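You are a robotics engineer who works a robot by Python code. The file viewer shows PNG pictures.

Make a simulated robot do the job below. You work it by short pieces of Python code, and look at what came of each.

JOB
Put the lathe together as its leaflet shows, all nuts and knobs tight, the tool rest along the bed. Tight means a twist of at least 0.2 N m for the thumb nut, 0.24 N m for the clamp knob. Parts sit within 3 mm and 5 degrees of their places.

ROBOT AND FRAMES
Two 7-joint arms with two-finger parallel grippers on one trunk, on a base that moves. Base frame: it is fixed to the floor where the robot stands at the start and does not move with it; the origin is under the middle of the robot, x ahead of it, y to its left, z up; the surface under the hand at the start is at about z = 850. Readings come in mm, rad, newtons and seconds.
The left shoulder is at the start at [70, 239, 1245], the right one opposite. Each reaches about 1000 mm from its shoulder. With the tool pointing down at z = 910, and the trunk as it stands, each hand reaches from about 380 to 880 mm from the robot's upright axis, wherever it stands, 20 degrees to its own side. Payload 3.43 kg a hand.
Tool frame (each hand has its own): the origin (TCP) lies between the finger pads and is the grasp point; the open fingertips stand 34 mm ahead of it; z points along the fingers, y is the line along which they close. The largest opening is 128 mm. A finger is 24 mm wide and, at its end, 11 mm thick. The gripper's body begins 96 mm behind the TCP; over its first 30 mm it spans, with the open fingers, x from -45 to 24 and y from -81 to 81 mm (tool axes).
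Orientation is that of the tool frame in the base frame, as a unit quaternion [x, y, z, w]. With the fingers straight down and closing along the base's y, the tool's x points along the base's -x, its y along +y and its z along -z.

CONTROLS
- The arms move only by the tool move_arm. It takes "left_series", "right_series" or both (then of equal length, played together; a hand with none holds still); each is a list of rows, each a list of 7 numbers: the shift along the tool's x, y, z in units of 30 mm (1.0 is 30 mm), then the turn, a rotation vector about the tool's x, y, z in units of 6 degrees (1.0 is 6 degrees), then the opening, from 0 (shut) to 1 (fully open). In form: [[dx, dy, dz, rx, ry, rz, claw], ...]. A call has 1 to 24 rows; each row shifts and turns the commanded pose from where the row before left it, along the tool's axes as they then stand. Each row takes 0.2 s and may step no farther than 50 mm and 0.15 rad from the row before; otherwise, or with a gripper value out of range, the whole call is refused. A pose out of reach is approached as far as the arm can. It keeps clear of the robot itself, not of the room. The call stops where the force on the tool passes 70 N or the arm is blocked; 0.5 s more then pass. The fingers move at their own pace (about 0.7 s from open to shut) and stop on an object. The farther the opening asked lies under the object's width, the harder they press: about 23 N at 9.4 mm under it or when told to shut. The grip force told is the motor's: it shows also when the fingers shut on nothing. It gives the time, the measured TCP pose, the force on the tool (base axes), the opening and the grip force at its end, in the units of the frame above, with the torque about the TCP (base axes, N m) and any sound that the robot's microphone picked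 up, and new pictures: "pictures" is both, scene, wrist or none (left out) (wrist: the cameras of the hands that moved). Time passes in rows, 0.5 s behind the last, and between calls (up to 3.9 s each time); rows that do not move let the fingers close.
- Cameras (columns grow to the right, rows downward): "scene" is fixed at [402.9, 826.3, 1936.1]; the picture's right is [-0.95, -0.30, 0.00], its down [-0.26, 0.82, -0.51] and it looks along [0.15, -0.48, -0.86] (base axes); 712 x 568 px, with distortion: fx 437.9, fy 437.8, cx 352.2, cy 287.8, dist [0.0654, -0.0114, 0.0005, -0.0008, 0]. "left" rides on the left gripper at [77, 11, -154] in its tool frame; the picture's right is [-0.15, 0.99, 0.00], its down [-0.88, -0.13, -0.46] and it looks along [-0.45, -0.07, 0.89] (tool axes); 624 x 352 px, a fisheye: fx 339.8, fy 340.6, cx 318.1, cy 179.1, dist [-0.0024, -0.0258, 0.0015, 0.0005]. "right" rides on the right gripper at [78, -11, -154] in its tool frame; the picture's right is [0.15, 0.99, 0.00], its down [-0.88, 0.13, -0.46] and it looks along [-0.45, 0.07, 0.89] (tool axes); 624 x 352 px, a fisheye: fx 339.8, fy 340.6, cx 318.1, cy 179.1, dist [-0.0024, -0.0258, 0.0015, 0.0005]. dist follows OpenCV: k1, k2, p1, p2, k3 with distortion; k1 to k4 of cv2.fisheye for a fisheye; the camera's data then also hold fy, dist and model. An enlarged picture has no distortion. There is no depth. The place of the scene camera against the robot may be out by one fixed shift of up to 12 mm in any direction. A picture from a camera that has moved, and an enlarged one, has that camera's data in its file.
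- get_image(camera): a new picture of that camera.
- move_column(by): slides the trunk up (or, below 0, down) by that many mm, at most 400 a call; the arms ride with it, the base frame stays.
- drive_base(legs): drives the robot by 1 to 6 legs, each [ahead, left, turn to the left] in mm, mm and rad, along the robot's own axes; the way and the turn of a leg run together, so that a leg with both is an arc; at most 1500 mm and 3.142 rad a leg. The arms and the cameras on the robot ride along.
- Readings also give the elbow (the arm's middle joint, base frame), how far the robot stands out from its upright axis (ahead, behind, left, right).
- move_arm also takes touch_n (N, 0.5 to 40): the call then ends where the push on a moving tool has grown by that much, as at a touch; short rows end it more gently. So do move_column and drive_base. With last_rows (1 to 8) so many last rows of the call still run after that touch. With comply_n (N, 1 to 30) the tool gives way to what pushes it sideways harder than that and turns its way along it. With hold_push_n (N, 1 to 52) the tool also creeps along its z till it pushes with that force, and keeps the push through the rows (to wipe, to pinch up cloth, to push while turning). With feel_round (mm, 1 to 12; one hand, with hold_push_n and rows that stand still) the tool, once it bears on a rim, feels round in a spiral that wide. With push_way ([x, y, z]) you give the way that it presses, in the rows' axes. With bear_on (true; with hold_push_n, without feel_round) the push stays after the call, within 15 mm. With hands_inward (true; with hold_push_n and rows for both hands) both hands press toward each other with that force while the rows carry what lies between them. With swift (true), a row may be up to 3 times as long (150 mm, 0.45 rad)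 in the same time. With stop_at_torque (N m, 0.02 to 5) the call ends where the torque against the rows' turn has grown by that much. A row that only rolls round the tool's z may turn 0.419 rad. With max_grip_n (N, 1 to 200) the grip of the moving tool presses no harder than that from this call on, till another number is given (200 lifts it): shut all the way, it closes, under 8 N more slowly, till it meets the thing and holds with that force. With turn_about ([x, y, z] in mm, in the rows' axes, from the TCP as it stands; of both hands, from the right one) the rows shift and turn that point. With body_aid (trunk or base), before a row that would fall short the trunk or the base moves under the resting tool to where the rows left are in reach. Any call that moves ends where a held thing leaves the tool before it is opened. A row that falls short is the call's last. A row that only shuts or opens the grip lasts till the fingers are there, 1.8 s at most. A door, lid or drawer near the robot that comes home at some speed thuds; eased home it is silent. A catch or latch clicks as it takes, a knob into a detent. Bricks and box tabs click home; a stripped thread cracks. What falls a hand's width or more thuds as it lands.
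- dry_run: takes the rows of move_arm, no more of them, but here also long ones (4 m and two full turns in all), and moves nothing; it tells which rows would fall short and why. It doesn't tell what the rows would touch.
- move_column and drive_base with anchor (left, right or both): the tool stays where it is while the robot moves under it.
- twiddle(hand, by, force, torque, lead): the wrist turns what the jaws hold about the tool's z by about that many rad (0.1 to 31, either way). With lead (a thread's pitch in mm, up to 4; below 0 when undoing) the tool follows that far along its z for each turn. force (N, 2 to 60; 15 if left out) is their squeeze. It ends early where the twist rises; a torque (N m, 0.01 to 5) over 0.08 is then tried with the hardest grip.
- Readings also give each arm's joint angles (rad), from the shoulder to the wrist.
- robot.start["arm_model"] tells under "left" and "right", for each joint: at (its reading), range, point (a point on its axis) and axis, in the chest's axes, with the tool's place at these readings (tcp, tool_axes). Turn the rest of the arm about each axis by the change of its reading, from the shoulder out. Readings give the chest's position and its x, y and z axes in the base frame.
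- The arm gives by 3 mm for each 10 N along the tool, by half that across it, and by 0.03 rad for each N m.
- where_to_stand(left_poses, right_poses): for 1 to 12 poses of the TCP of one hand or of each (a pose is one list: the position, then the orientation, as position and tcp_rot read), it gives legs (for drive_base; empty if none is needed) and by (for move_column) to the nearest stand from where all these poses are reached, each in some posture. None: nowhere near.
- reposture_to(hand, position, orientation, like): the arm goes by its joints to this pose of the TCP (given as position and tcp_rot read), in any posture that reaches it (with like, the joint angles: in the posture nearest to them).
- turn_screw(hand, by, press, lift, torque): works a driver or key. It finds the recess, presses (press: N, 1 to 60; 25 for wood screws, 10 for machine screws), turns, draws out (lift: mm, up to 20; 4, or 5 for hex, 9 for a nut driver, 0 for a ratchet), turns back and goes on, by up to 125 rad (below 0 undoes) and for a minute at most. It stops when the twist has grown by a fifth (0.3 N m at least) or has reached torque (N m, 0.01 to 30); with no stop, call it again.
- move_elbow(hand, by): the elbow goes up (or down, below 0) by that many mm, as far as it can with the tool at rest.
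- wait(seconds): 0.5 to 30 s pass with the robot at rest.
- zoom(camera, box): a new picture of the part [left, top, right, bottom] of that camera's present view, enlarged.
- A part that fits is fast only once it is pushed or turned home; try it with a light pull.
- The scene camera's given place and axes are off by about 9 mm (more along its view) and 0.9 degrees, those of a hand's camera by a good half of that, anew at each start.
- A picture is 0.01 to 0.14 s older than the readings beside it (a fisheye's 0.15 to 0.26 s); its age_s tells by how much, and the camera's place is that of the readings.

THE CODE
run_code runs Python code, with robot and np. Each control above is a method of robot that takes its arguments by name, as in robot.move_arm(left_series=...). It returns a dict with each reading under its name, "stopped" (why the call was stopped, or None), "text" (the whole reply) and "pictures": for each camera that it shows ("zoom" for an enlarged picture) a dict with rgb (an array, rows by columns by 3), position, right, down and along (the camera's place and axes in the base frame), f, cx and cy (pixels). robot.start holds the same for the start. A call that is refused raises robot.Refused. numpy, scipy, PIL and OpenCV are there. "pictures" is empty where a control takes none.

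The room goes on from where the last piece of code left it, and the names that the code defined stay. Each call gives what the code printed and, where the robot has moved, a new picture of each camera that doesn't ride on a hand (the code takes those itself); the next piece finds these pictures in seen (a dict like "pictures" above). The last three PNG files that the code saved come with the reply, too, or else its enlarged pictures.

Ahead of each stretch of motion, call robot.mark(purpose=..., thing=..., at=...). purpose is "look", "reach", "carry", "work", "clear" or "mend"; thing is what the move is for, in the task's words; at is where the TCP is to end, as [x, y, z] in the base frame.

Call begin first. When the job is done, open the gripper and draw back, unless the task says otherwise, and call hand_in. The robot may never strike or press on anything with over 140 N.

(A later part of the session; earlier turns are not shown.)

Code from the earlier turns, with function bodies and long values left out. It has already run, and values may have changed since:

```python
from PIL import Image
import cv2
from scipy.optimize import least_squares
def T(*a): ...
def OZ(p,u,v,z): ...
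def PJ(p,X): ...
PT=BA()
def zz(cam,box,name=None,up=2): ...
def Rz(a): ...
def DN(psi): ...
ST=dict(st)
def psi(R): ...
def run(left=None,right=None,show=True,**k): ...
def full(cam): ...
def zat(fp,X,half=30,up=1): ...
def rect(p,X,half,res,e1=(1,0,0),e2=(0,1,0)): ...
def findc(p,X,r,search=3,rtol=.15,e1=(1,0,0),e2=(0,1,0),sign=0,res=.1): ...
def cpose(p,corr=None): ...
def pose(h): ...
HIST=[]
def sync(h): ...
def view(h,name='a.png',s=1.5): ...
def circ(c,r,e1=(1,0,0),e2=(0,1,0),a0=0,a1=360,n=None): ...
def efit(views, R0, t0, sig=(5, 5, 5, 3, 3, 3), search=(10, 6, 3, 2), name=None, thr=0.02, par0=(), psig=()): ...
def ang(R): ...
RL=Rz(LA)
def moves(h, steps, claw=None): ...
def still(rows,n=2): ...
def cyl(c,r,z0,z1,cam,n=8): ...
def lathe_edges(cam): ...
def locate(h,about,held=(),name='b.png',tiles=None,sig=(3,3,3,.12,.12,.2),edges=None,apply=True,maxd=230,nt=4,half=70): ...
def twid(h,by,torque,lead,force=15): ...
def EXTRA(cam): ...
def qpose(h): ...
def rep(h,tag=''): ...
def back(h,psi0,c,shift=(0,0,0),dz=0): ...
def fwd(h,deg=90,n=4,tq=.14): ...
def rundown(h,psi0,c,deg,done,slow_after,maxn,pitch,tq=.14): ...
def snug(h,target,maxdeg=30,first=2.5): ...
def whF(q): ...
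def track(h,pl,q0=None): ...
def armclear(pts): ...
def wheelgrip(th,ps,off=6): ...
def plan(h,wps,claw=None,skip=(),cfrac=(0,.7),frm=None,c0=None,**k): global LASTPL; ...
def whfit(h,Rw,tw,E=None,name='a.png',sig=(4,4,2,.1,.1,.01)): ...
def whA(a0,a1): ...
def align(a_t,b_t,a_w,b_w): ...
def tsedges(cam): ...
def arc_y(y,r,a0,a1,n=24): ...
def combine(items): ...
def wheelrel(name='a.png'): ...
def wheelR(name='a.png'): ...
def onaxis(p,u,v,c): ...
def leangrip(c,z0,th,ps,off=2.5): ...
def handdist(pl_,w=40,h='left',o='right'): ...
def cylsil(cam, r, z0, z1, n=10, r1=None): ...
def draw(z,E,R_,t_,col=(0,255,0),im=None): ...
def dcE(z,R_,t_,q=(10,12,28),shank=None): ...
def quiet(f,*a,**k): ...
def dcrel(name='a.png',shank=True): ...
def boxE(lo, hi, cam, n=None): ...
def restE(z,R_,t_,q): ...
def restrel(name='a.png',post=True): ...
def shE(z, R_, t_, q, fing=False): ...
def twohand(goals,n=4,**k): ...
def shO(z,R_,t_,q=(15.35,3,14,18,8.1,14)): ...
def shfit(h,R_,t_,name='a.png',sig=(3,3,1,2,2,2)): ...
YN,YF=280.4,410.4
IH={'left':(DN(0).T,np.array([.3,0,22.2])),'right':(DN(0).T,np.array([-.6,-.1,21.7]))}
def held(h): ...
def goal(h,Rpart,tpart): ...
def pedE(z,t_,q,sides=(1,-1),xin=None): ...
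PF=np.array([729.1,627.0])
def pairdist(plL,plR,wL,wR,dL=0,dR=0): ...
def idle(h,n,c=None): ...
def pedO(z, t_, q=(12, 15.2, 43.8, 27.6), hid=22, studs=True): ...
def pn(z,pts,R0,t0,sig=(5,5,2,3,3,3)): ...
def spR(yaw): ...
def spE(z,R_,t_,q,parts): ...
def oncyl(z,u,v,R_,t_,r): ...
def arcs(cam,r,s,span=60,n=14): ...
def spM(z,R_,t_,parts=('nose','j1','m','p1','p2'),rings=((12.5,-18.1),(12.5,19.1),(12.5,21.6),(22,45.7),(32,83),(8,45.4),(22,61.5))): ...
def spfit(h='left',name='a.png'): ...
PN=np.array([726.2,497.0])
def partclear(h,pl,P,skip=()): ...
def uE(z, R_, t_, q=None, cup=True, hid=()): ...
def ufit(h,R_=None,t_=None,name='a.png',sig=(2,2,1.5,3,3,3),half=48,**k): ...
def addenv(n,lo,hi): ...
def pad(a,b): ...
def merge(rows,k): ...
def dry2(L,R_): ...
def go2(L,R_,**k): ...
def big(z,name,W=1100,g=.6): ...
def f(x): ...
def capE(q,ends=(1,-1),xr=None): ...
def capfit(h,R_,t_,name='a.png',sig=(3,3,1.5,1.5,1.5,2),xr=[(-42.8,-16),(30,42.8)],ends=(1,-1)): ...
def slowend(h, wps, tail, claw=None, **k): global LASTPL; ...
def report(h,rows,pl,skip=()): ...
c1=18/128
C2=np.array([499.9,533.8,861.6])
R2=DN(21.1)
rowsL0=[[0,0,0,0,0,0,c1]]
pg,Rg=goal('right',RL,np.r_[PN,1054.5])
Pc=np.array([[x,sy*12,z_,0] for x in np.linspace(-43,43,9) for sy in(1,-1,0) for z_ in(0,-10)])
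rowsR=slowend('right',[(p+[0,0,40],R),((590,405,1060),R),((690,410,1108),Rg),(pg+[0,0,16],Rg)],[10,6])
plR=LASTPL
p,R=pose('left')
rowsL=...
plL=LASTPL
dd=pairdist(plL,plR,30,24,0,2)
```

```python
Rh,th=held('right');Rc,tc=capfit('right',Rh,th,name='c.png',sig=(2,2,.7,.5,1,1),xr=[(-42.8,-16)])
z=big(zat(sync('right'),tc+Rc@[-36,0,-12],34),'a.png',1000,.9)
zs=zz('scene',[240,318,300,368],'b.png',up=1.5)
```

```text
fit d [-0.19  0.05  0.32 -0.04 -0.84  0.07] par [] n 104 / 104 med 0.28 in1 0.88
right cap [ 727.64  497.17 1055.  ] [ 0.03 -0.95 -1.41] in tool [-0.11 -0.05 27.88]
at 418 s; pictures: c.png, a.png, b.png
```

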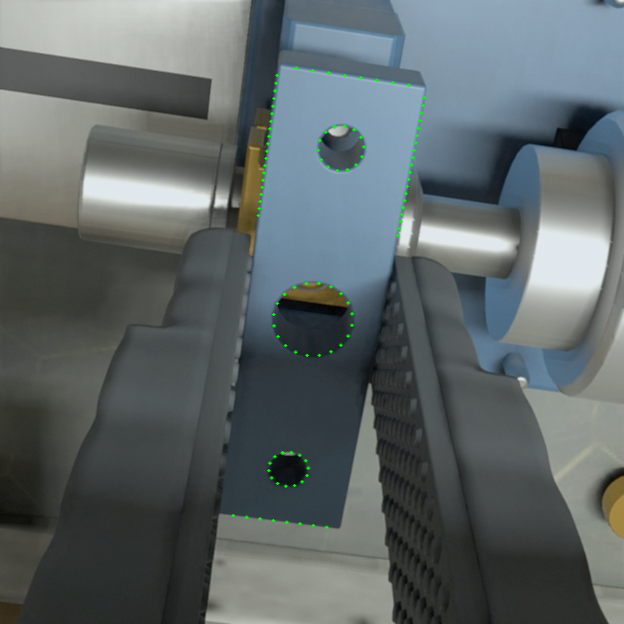

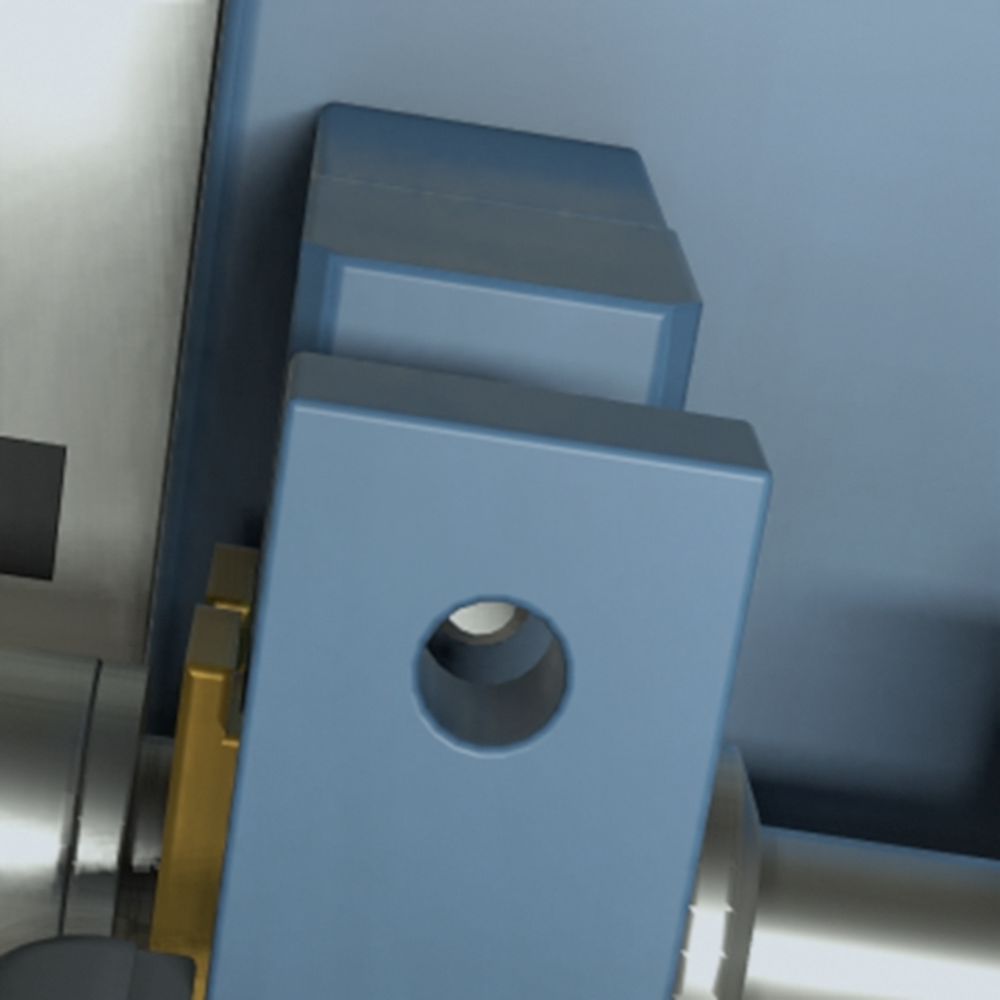

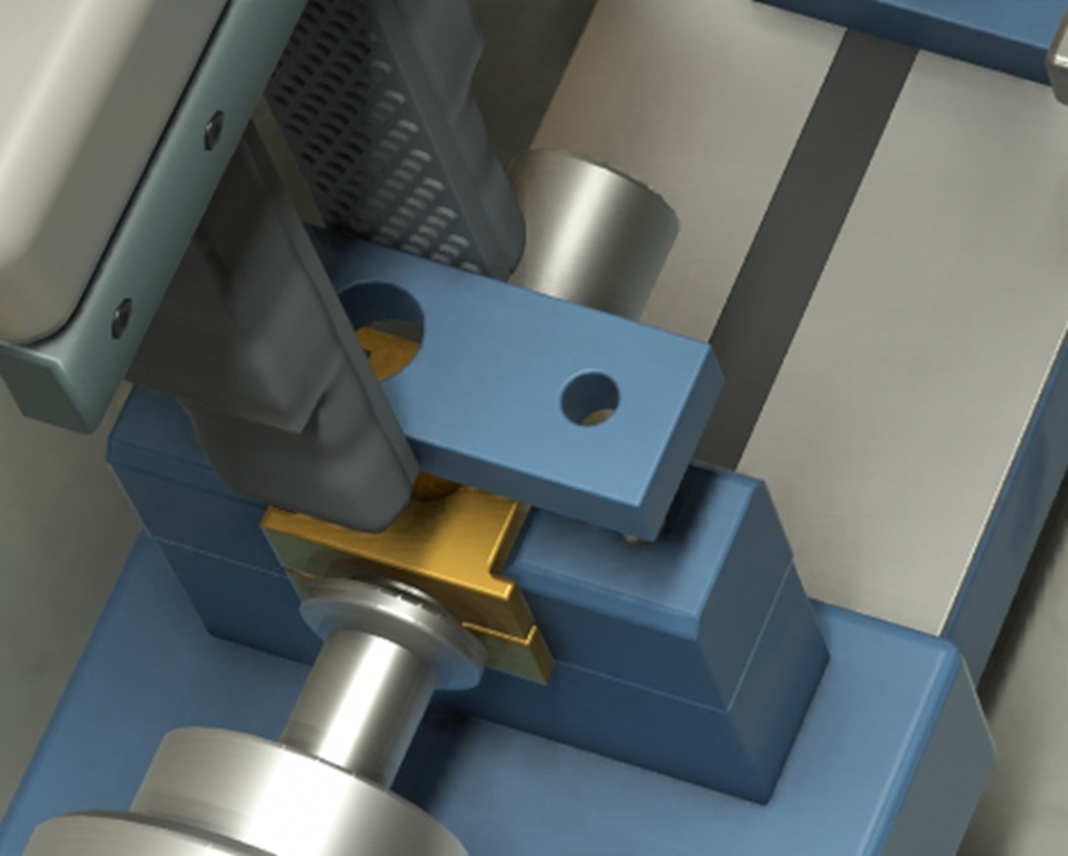

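```python
P_=np.array([OZ(z,u,v,1039.8) for u,v in((449,616),(463,631),(484,636),(505,629),(518,612))])
s=least_squares(lambda c:np.linalg.norm(P_[:,:2]-c,axis=1)-2.1,P_[2,:2]-[2,0]);print('stud',s.x,s.fun)
hole=OZ(z,493,675,tc[2]);print('hole',hole,'d',RL.T@np.r_[s.x-hole[:2],0])
e=[OZ(z,u,v,1010) for u,v in((301,243),(703,303))];c=[OZ(z,u,v,tc[2]) for u,v in((288,402),(772,476))];print(RL.T@((e[0]+e[1]-c[0]-c[1])/2),np.linalg.norm(e[0]-e[1]),np.linalg.norm(c[0]-c[1]))
print('scene',RL.T@(OZ(zs,697,636,1008.5)-OZ(zs,640,505,tc[2])), RL.T@(OZ(zs,728,710,984.7)-OZ(zs,640,505,tc[2])))
Rc2,tc2=capfit('left',Rz(21.1),C2,name='a.png',sig=(3,3,1.5,.3,.3,2),xr=[(-42.8,42.8)])
```

```text
stud [696.57 497.85] [-0.03  0.01  0.01  0.01 -0.03]
hole [ 696.53  498.04 1055.  ] d [ 0.05 -0.18  0.  ]
[  0.07  -0.19 -45.  ] 24.128283057163063 23.84040900803909
scene [  0.8   -0.99 -46.5 ] [  0.14  -0.18 -70.3 ]
fit d [ 0.42  0.07 -0.61 -0.02  0.13  0.29] par [] n 103 / 104 med 0.27 in1 0.92
left cap [500.27 534.02 860.99] [-0.04  0.12 21.39] in tool [-1.09  0.15 51.5 ]
at 418 s; pictures: a.png
```

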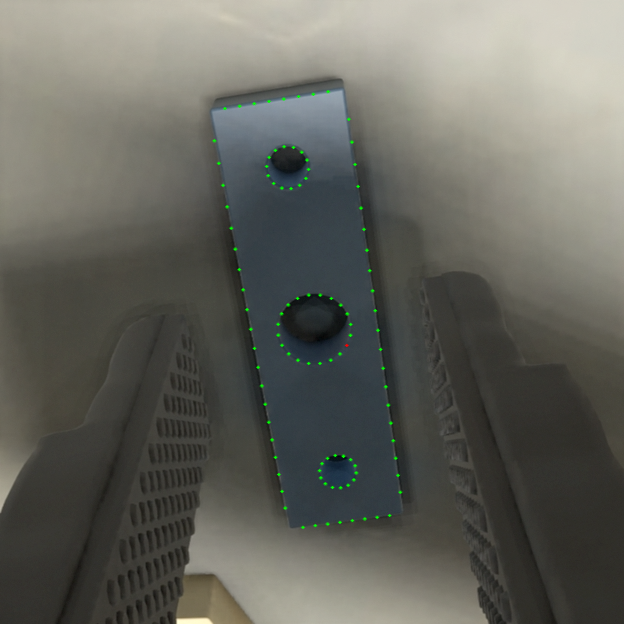

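```python
p,R=pose('right')
robot.mark(purpose='carry',thing='cap (near pedestal); left hand reaches round the other cap',at=(p+[0,0,-32]).round(1).tolist())
rowsR=moves('right',[(0,-.15,-3),(0,0,-2.5),(0,0,-2.5),(0,0,-3.5),(0,0,-4),(0,0,-3.5),(0,0,-3.5),(0,0,-4),(0,0,-3.5),(0,0,-2),(0,0,-1.5),(0,0,-1.5),(0,0,-1.5)])
rowsL=plan('left',[(tc2+[0,0,27],DN(ang(Rc2)[2]))],claw=33/128,n=8,skip=['table'])
r=go2(rowsL,rowsR,touch_n=10)
z=big(zat(sync('right'),np.r_[PN,1025],110),'a.png',900,.8)
zs=zz('scene',[240,318,300,368],'b.png',up=1.3)
Rc2,tc2=capfit('left',Rc2,tc2,name='c.png',sig=(3,3,1.5,.3,.3,2),xr=[(-42.8,-16)])
```

```text
left 8 rows; clear: [] arm (158, 's1', 6) q [ 1.26  0.88 -2.11  2.41 -2.32  1.25 -1.05]
stop: stopped in row 13 (right hand): the force on the tool changed by as much as was asked; the commanded pose now lies on the row's line, as far along as the tool got | t 421.4
  left [500.32 534.08 888.48] z [0.0005, -0.002, -1.0] psi 21.16 rd [ 0.38 -1.08  0.32] F [0.0, 0.3, 0.1] M [0.02, 0.02, -0.02] w 33.0 g 0.1 q [ 1.26  0.88 -2.12  2.4  -2.33  1.24 -1.05]
  right [ 726.38  495.11 1053.14] z [0.0014, -0.001, -1.0] psi -1.65 rd [ 0.82  0.69 -1.04] F [1.7, 0.9, 0.8] M [-0.02, 0.06, 0.0] w 23.9 g 22.8 q [ 1.49 -0.19 -1.66  1.27 -1.64  1.47 -1.66]
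fit d [-0.2   0.13  0.38  0.02 -0.01 -0.06] par [] n 104 / 104 med 0.28 in1 0.92
left cap [500.03 534.06 861.37] [-0.02  0.12 21.33] in tool [ 0.27  0.15 27.11]
at 421 s; pictures: scene, a.png, b.png, c.png
```

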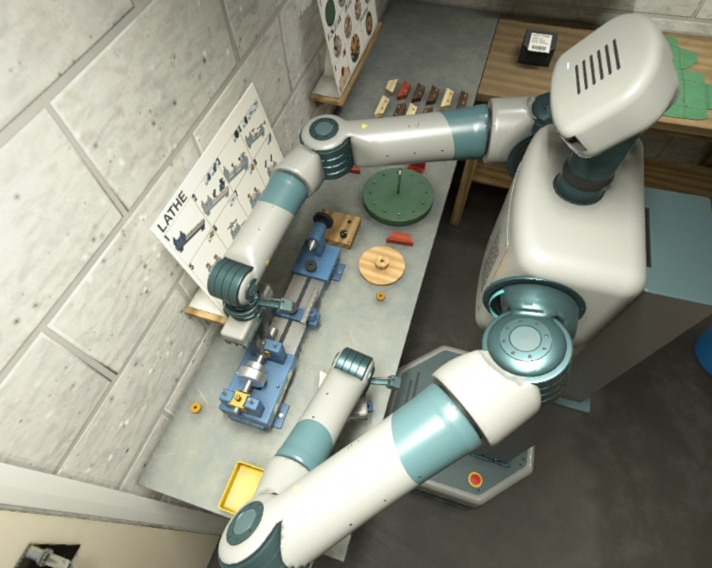

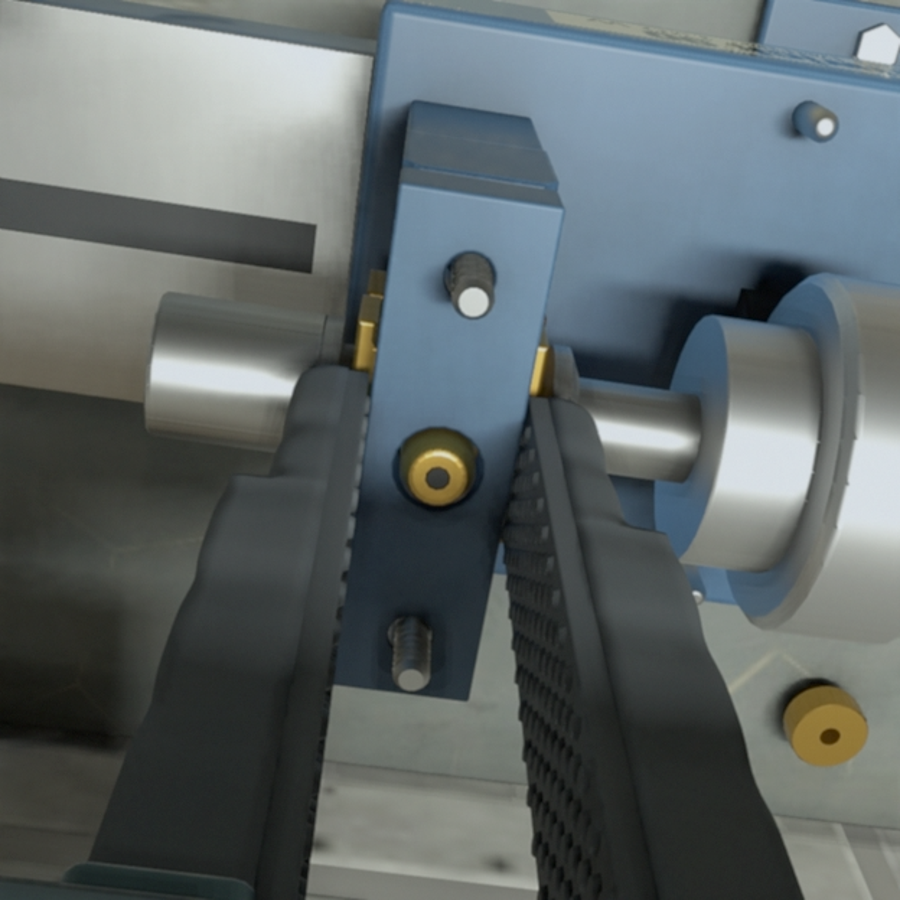

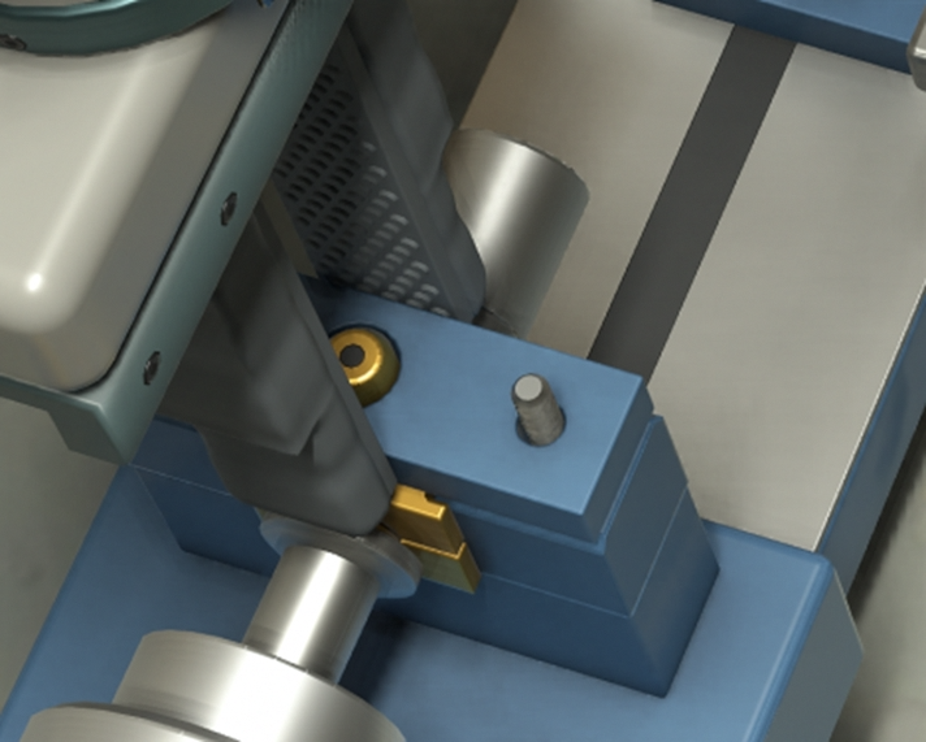

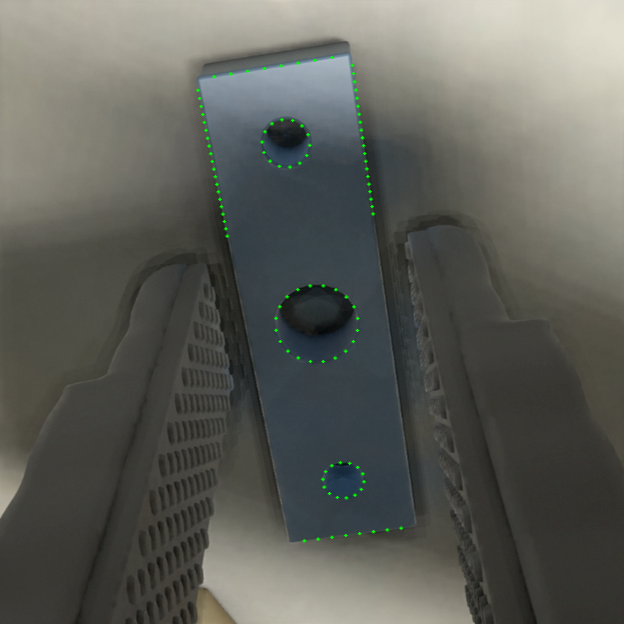

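```python
zs=zz('scene',[405,110,475,170],'a.png',up=1.5)
fs=full('scene')
for k in('nut3','nut4'):print(k,PJ(zs,PT[k]))
zl=zz('scene',[185,195,275,305],'b.png',up=1.8)
```

```text
nut3 [[654.75 464.48]]
nut4 [[316.44 318.78]]
at 421 s; pictures: a.png, b.png
```

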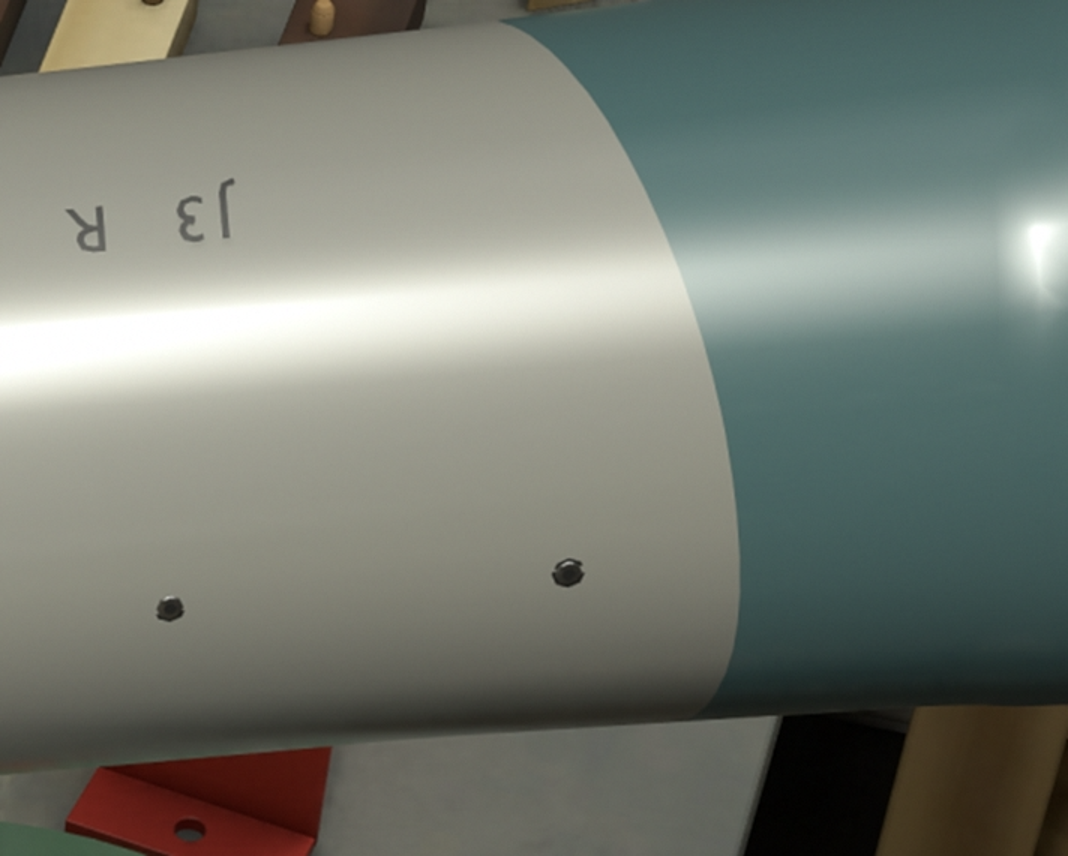

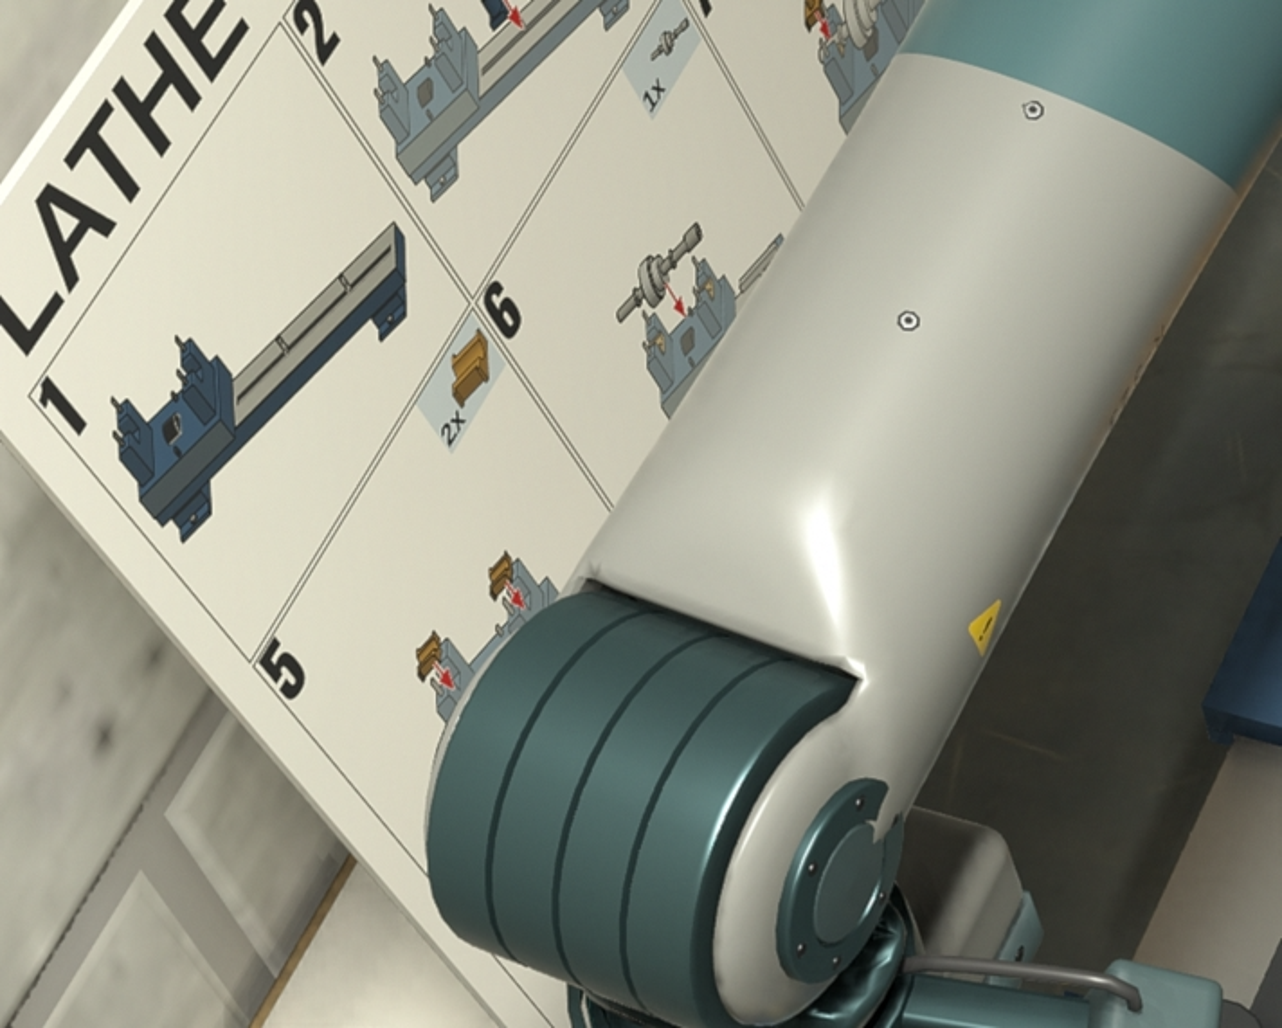

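```python
ims=[]
for i in (13,97):
    h=HIST[i];print(i,PJ(h,[PT['nut3'],PT['nut4']]))
    im=rect(h,np.array([510,-450,865.]),130,.35,e1=(-1,0,0),e2=(0,-1,0)).copy()
    for k in('nut3','nut4'):cv2.circle(im,(int((130-(PT[k][1]+450))/.35),int((130-(PT[k][0]-510))/.35)),int(13/.35),(0,255,0),1)
    ims.append(im)
Image.fromarray(np.hstack(ims)).save('m1.png');_=full('scene')
```

```text
13 [[ 74.11 -44.51]
 [ 60.89  19.18]]
97 [[ 59.62  76.69]
 [121.76 186.52]]
at 421 s; pictures: m1.png
```

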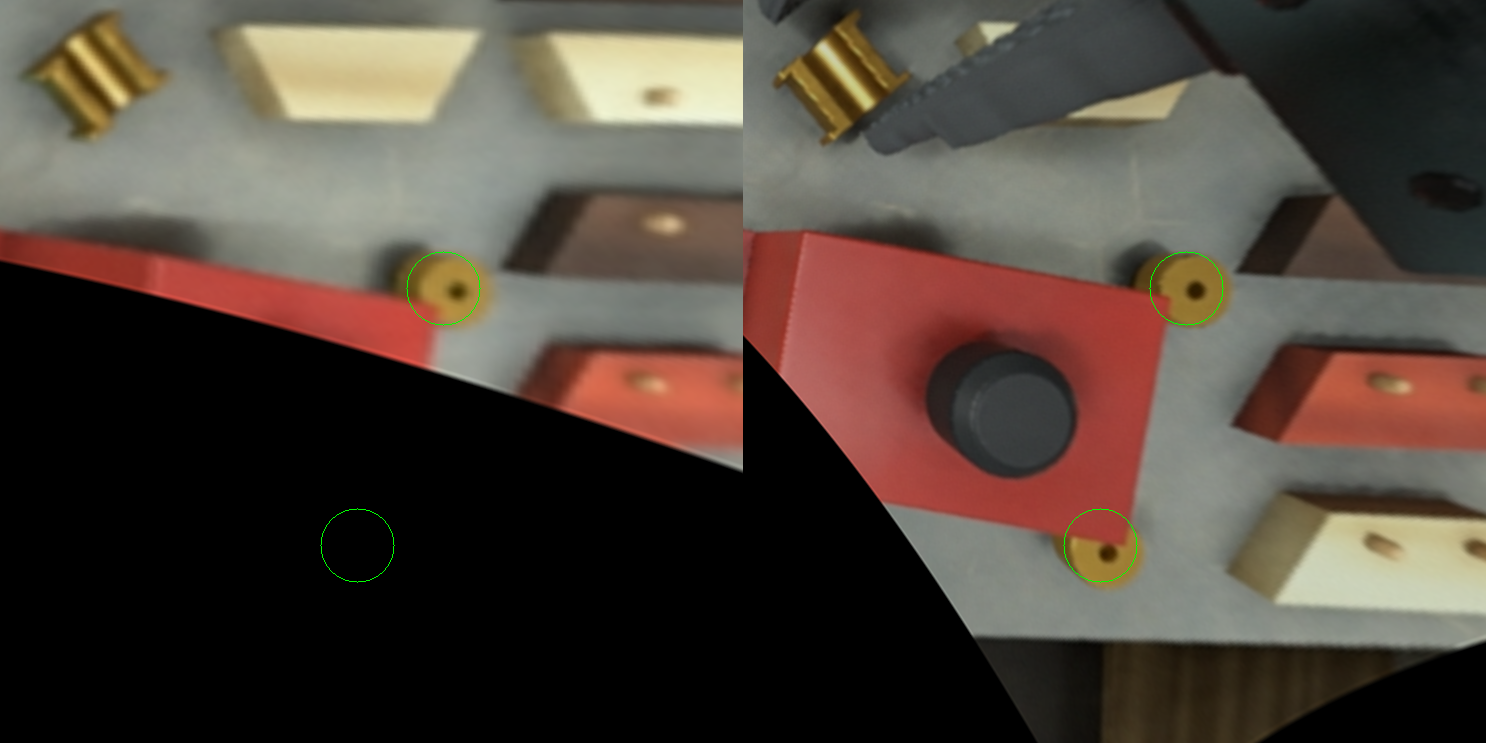

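```python
addenv('capN',(-43,YN-12,1013),(43,YN+12,1023))
p,R=pose('left');IH['left']=(R.T@Rz(psi(R)),np.array([.27,0,27.1]))
pg,Rg=goal('left',RL,np.r_[PF,1054.5]);print(pg,psi(Rg))
rowsL=slowend('left',[(p+[0,0,30],R),((565,570,1010),DN(12)),((630,610,1108),Rg),(pg+[0,0,16],Rg)],[10,6],c0=0.);plL=LASTPL
ST['left_grip_width']=24;report('left',rowsL,plL,['table']);partclear('left',plL,Pc,['table'])
p,R=pose('right');c1=33/128;N4=np.array(PT['nut4']);RN=DN(-90)
rowsR=plan('right',[(p+[0,0,45],R),((690,380,1100),DN(-8)),((600,-100,1075),DN(-55)),((545,-400,1030),RN),((539,-472,985),RN),(N4+[0,0,55],RN)],claw=42/128,c0=c1,cfrac=(.35,.9),blend=25,step=45,skip=['ubN','cupN','pedN','spindle','shN','capN']);plR=LASTPL
print(pairdist(plL,plR,24,33,3,0))
print(dry2(idle('left',5,0.)+rowsL,idle('right',1,c1)+rowsR))
```

```text
[ 729.38  627.05 1081.6 ] -1.3499999999999979
left 14 [('cupF', (19, 13, [0, -12, 34])), ('s3', (20, 13, [12, -12, 34])), ('s4', (20, 13, [-12, -12, 34])), ('pulley', (27, 13, [-12, -24, 34]))] arm (141, 'wall', 11) q [ 1.79  0.96 -2.    1.93 -1.54  1.3  -2.23]
 part: [('s3', (4, 13)), ('s4', (4, 13)), ('cupF', (14, 13)), ('ubF', (31, 13)), ('pedF', (32, 13)), ('spindle', (33, 13))]
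right 26 rows; clear: [('blocks', 16, 25, [-12, 21, 34]), ('s2', 20, 0, [-12, 16, 34]), ('s1', 20, 0, [12, 16, 34]), ('guard', 20, 22, [12, -21, 34])] arm (91, 'leaf', 0) q [ 1.33  1.56 -1.94  1.35 -1.42  0.98 -1.83]
[90, 105, 114, 121, 133, 162, 203, 244, 293, 345, 397, 448, 499, 548, 591, 629, 668, 707, 748, 789, 832, 874, 912, 940, 944, 945]
True
at 421 s; pictures: scene
```

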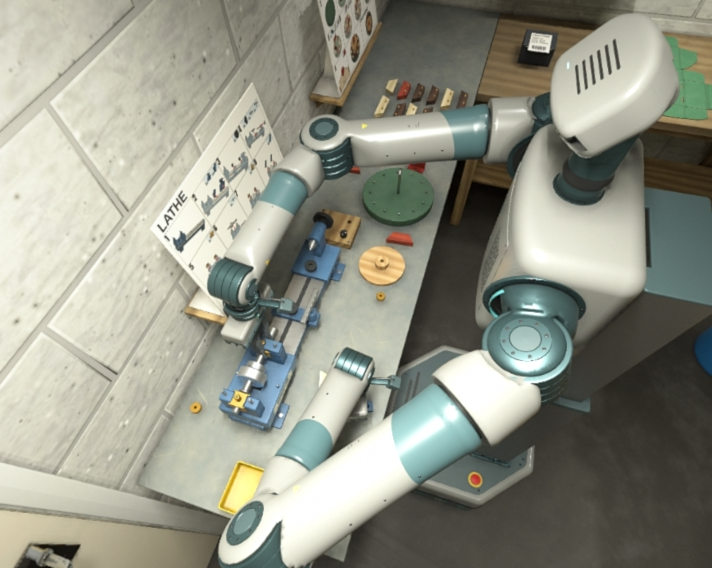

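```python
p,R=pose('right')
rowsR=plan('right',[(p+[0,0,45],R),((690,380,1100),DN(-8)),((600,-100,1075),DN(-55)),((545,-400,1045),RN),((539,-474,990),RN),(N4+[0,0,55],RN)],claw=42/128,c0=c1,cfrac=(.35,.9),blend=25,n=24,skip=['ubN','cupN','pedN','spindle','shN','capN']);print(max(np.linalg.norm(r[:3])*30 for r in rowsR))
if max(np.linalg.norm(r[:3])*30 for r in rowsR)>49.9:
    rowsR=plan('right',[(p+[0,0,45],R),((690,380,1100),DN(-8)),((600,-100,1075),DN(-55)),((545,-400,1045),RN),((539,-474,990),RN),(N4+[0,0,55],RN)],claw=42/128,c0=c1,cfrac=(.35,.9),blend=25,step=45,skip=['ubN','cupN','pedN','spindle','shN','capN'])
    pre=rowsR[:len(rowsR)-24];rowsR=rowsR[len(pre):]
else:pre=[]
robot.mark(purpose='clear',thing='cap (near pedestal); left hand closes on the other cap',at=(p+[0,0,45]).round(1).tolist())
r=run(idle('left',2,0.),idle('right',1,c1)+pre)
assert 20<ST['left_grip_width']<26
robot.mark(purpose='carry',thing='cap (far pedestal); right hand goes to a thumb nut',at=pg.round(1).tolist())
r=go2(rowsL,rowsR)
view('right','b.png');z=big(zat(sync('left'),np.r_[PF,1045],110),'a.png',1000,.8)
```

```text
right 24 rows; clear: [('blocks', 16, 23, [-12, 21, 34]), ('s2', 20, 0, [-12, 16, 34]), ('s1', 20, 0, [12, 16, 34]), ('pulley', 23, 0, [12, 28, 34])] arm (91, 'leaf', 0) q [ 1.34  1.56 -1.95  1.35 -1.42  0.98 -1.83]
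49.110074794567424
stop: None | t 422.1
  left [500.68 533.79 888.56] z [0.0003, -0.002, -1.0] psi 21.17 rd [ 0.32 -1.09  0.44] F [-1.0, -0.1, 0.0] M [0.01, -0.03, -0.02] w 23.8 g 23.0 q [ 1.26  0.88 -2.12  2.4  -2.33  1.24 -1.05]
  right [ 726.91  496.15 1052.72] z [0.0036, -0.0005, -1.0] psi -1.54 rd [ 0.19  0.05 -0.82] F [0.7, -0.4, 0.4] M [-0.01, 0.0, 0.01] w 32.9 g 0.0 q [ 1.48 -0.19 -1.66  1.27 -1.64  1.47 -1.65]
   left_mean force: [-0.37, 0.0, -0.02] / right_mean force: [-0.05, 0.28, 0.44]
stop: None | t 428.2
  left [ 729.27  626.67 1082.38] z [0.0036, -0.0017, -1.0] psi -1.40 rd [-0.17 -0.47 -0.48] F [-0.4, -0.3, -2.6] M [-0.01, 0.0, 0.0] w 23.8 g 22.3 q [ 1.78  0.98 -1.97  1.93 -1.55  1.32 -2.24]
  right [ 541.45 -474.76  923.65] z [0.0006, -0.0013, -1.0] psi -89.89 rd [ 0.35 -0.84  0.75] F [0.3, 0.2, 0.3] M [-0.01, -0.03, -0.02] w 41.7 g 0.0 q [ 1.18  1.56 -1.76  1.36 -1.44  0.99 -1.81]
at 428 s; pictures: scene, b.png, a.png
```

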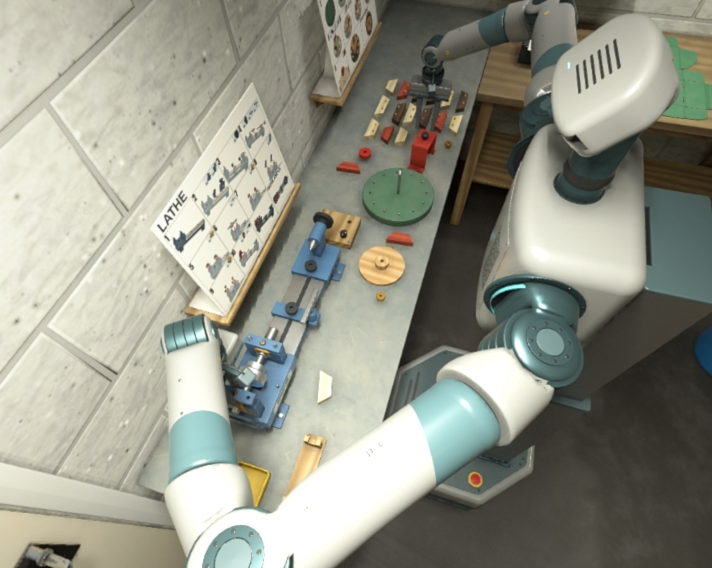

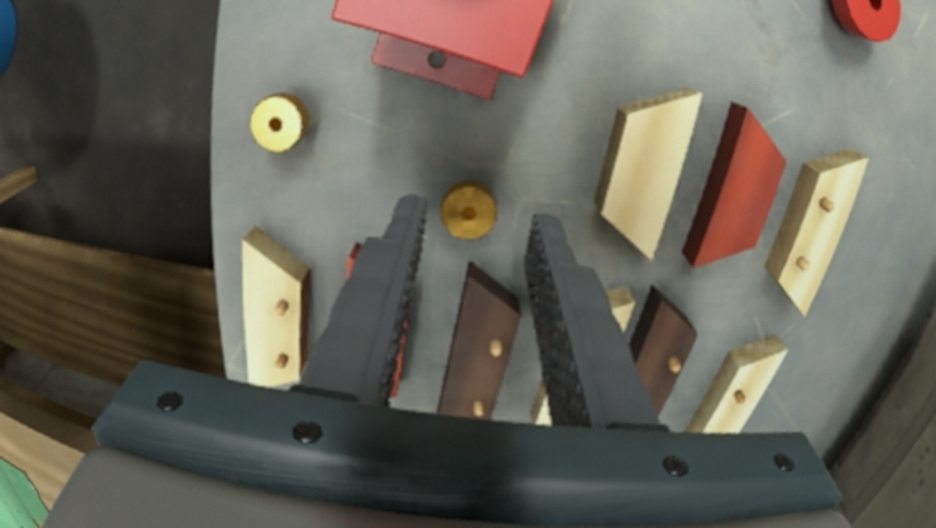

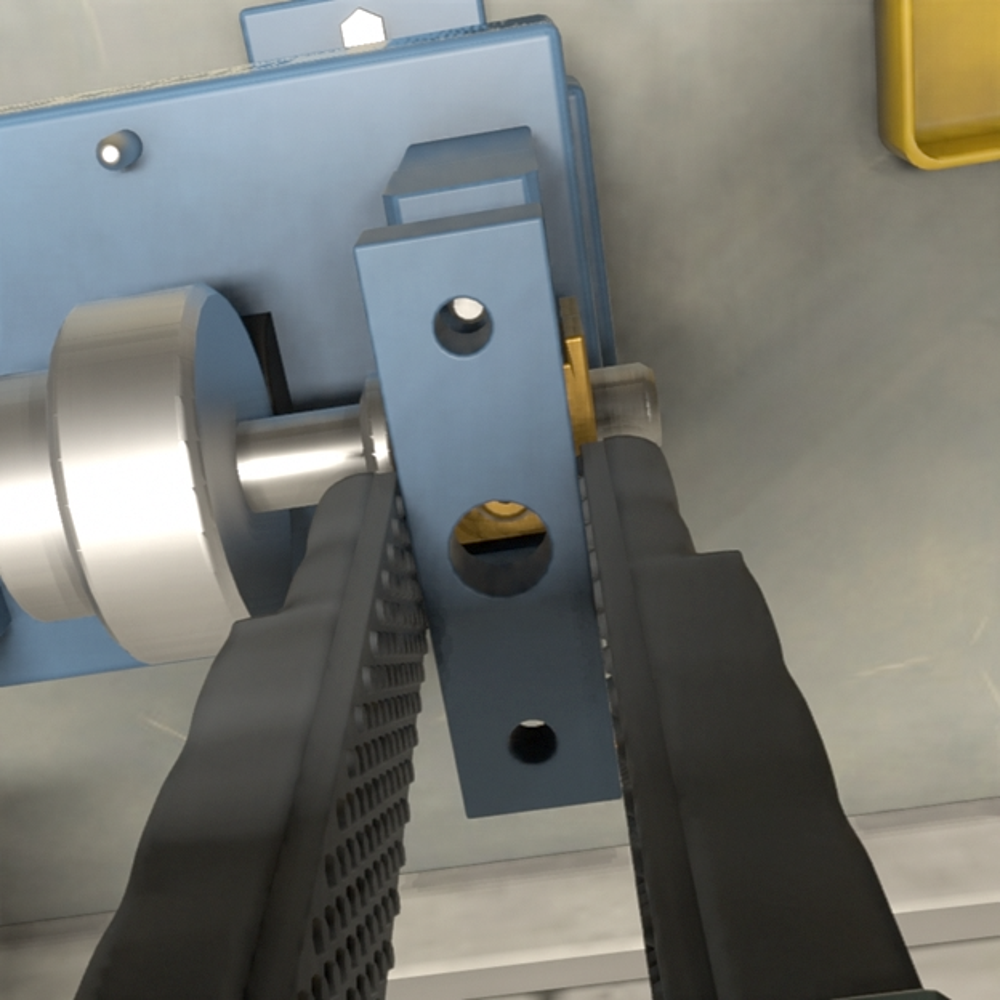

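```python
Rh,th=held('left');Rc,tc=capfit('left',Rh,th,name=None,sig=(2,2,.7,.5,1,1),xr=[(-42.8,-16)])
z=big(zat(sync('left'),tc+Rc@[-36,0,-12],34),'a.png',1000,.9)
zn=big(zat(sync('right'),N4,32),'b.png',800,.8)
zs=zz('scene',[415,105,470,160],'c.png',up=1.4)
```

```text
fit d [ 0.08  0.01 -0.89  0.11 -0.38  0.01] par [] n 104 / 104 med 0.29 in1 0.93
left cap [ 729.18  626.64 1054.38] [ 0.12 -0.6  -1.39] in tool [ 0.19  0.01 27.99]
at 428 s; pictures: a.png, b.png, c.png
```

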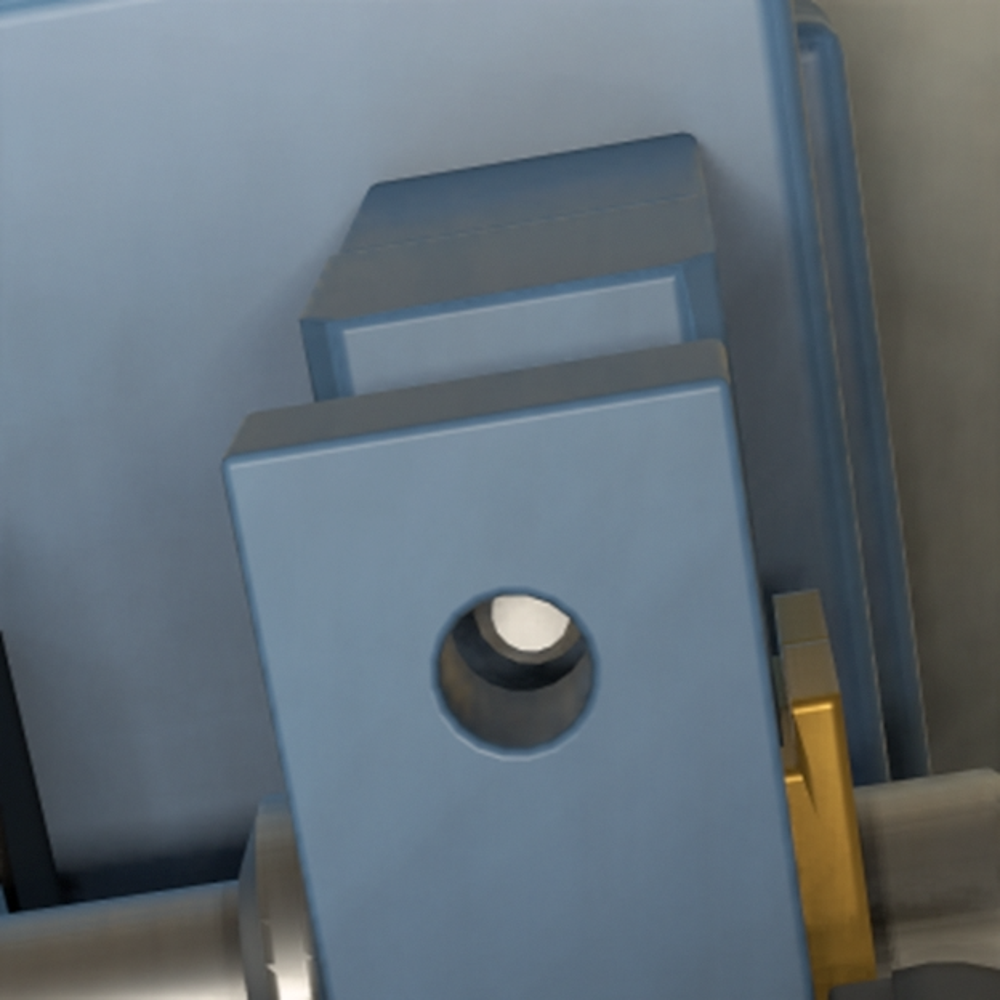

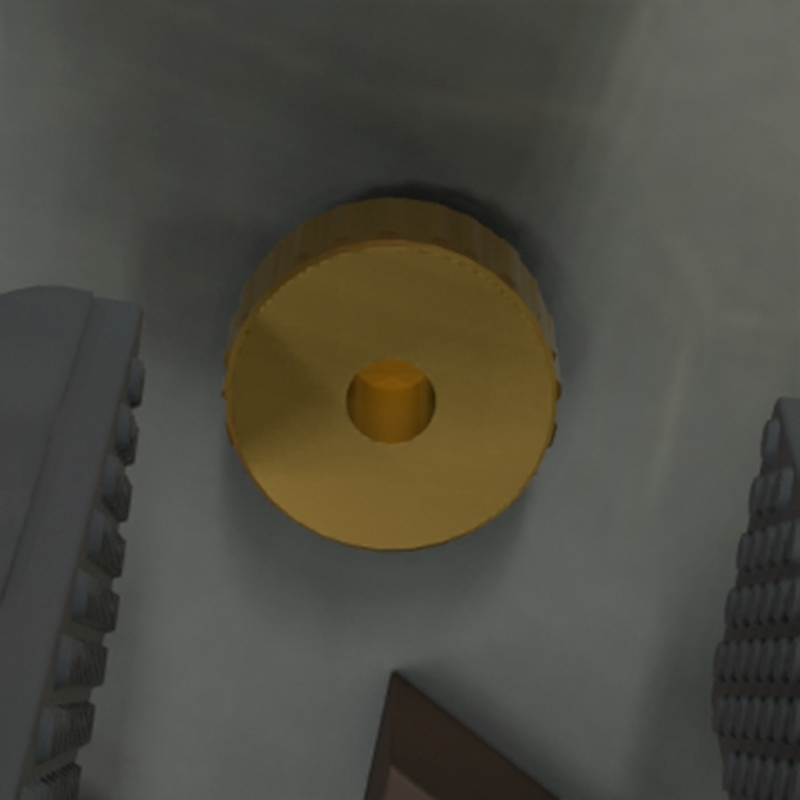

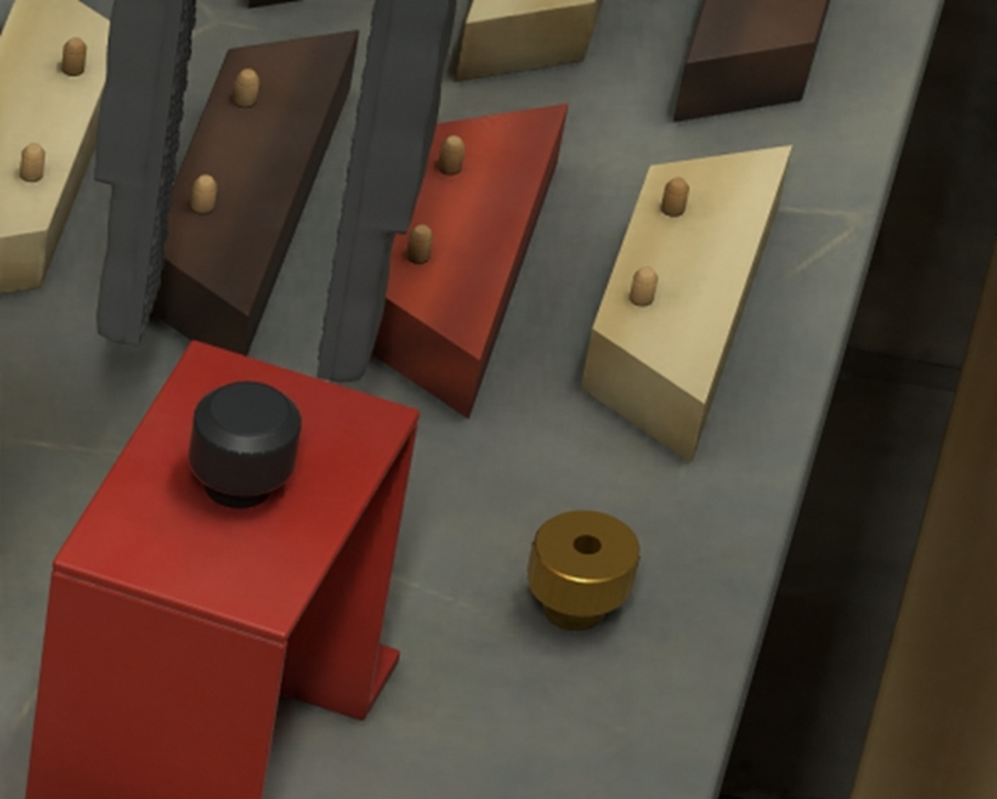

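```python
P_=np.array([OZ(z,u,v,1039.8) for u,v in((491,612),(503,639),(530,652),(557,642),(570,620))])
s=least_squares(lambda c:np.linalg.norm(P_[:,:2]-c,axis=1)-2.1,P_[2,:2]-[2,0]);print('stud',s.x,s.fun)
hole=OZ(z,516,673,tc[2]);dC=RL.T@np.r_[s.x-hole[:2],0];print('hole',hole,'d',dC)
e=[OZ(z,u,v,1010) for u,v in((300,319),(716,253))];c=[OZ(z,u,v,tc[2]) for u,v in((222,460),(731,378))];print(RL.T@((e[0]+e[1]-c[0]-c[1])/2),np.linalg.norm(e[0]-e[1]),np.linalg.norm(c[0]-c[1]))
print('nut3 tri',T(zs,587,544,sync('right'),275.5/1.5,124/1.5))
n4=OZ(zn,391,400,869.6);print(n4,[np.linalg.norm(OZ(zn,u,v,869.6)-n4).round(2) for u,v in((227,396),(556,400),(391,550),(391,241),(347,400),(436,400))])
for hh in(8,10,12,14):print(hh,np.linalg.norm((OZ(zn,391,197,869.6-hh)-n4)[:2]))
n3=OZ(zs,587,544,869.6);print(n3)
for hh in(16,18,20):print(hh,np.linalg.norm((OZ(zs,574,629,869.6-hh)-n3)[:2]))
```

```text
stud [698.45 627.71] [-0.04 -0.02  0.04 -0.01 -0.05]
hole [ 698.08  627.4  1054.38] d [0.36 0.32 0.  ]
[  0.46   0.09 -44.38] 24.01614438340792 23.92868499635148
nut3 tri (array([ 448.67, -444.31,  870.88]), array([0.26, 0.26]))
[ 537.99 -475.01  869.6 ] [np.float64(12.29), np.float64(12.38), np.float64(12.3), np.float64(12.39), np.float64(3.3), np.float64(3.38)]
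8 13.213151478970667
10 12.588385009181946
12 11.963682428317341
14 11.339054295880192
[ 448.94 -445.59  869.6 ]
16 11.16495856430418
18 8.864496597615428
20 6.573642670586466
at 428 s; pictures: none, as the robot has not moved
```

```python
p,R=pose('left')
robot.mark(purpose='carry',thing='cap (far pedestal); right hand reaches round a thumb nut',at=(p+[.4,.2,-31]).round(1).tolist())
rowsL=moves('left',[(.4,.2,-2.5),(0,0,-2.5),(0,0,-2.5),(0,0,-3.5),(0,0,-4),(0,0,-3.5),(0,0,-3.5),(0,0,-4),(0,0,-3.5),(0,0,-2),(0,0,-1.5),(0,0,-1.5),(0,0,-1.5)])
rowsR=plan('right',[(n4+[0,0,45],RN),(n4+[0,0,25.5],RN)],claw=34/128,n=8,blend=5,skip=['table','blocks'])
r=go2(rowsL,rowsR,touch_n=10)
z=big(zat(sync('left'),np.r_[PF,1025],110),'a.png',800,.8)
NR,NH,NT=12.35,10.5,18.6
def nutfit(h,X,name='b.png',zs=.3,span=50):
    z=zat(sync(h),X,38);cam=cpose(z)[1]-X;a=np.degrees(np.arctan2(cam[1],cam[0]))
    E=[circ((0,0,0),3.33,n=24),circ((0,0,0),NR,a0=a-span,a1=a+span,n=16),circ((0,0,0),NR,a0=a+180-span,a1=a+180+span,n=16)]
    Xn=findc(z,X,3.33,4,sign=1,rtol=.05)[0]
    Rr,tr,q=efit([(z,E)],np.eye(3),Xn,sig=(3,3,zs,.1,.1,.01),search=(8,4,2),name=name,thr=.01);p,R=pose(h);print('nut',tr,'in tool',R.T@(tr-p));return tr
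n4=nutfit('right',n4)
```

```text
right 8 rows; clear: [] arm (121, 'guard', 7) q [ 1.13  1.52 -1.8   1.32 -1.4   0.92 -1.83]
stop: stopped in row 13 (left hand): the force on the tool changed by as much as was asked; the commanded pose now lies on the row's line, as far along as the tool got | t 431.3
  left [ 729.04  626.66 1052.36] z [0.006, -0.0014, -1.0] psi -1.37 rd [-0.04  0.54  1.54] F [-0.8, 0.8, 0.2] M [0.0, 0.04, -0.01] w 23.8 g 22.6 q [ 1.72  0.97 -1.97  1.92 -1.59  1.28 -2.23]
  right [ 538.82 -474.79  895.05] z [-0.0009, 0.0024, -1.0] psi -89.89 rd [0.58 0.79 0.15] F [1.0, -0.3, -0.7] M [0.0, -0.02, 0.01] w 34.8 g 0.0 q [ 1.12  1.52 -1.79  1.32 -1.4   0.92 -1.83]
fit d [ 0.01  0.36  0.08 -0.   -0.01 -0.  ] par [] n 56 / 56 med 0.41 in1 0.82
nut [ 538.3  -476.45  869.68] in tool [-1.73 -0.51 25.36]
at 431 s; pictures: scene, a.png, b.png
```

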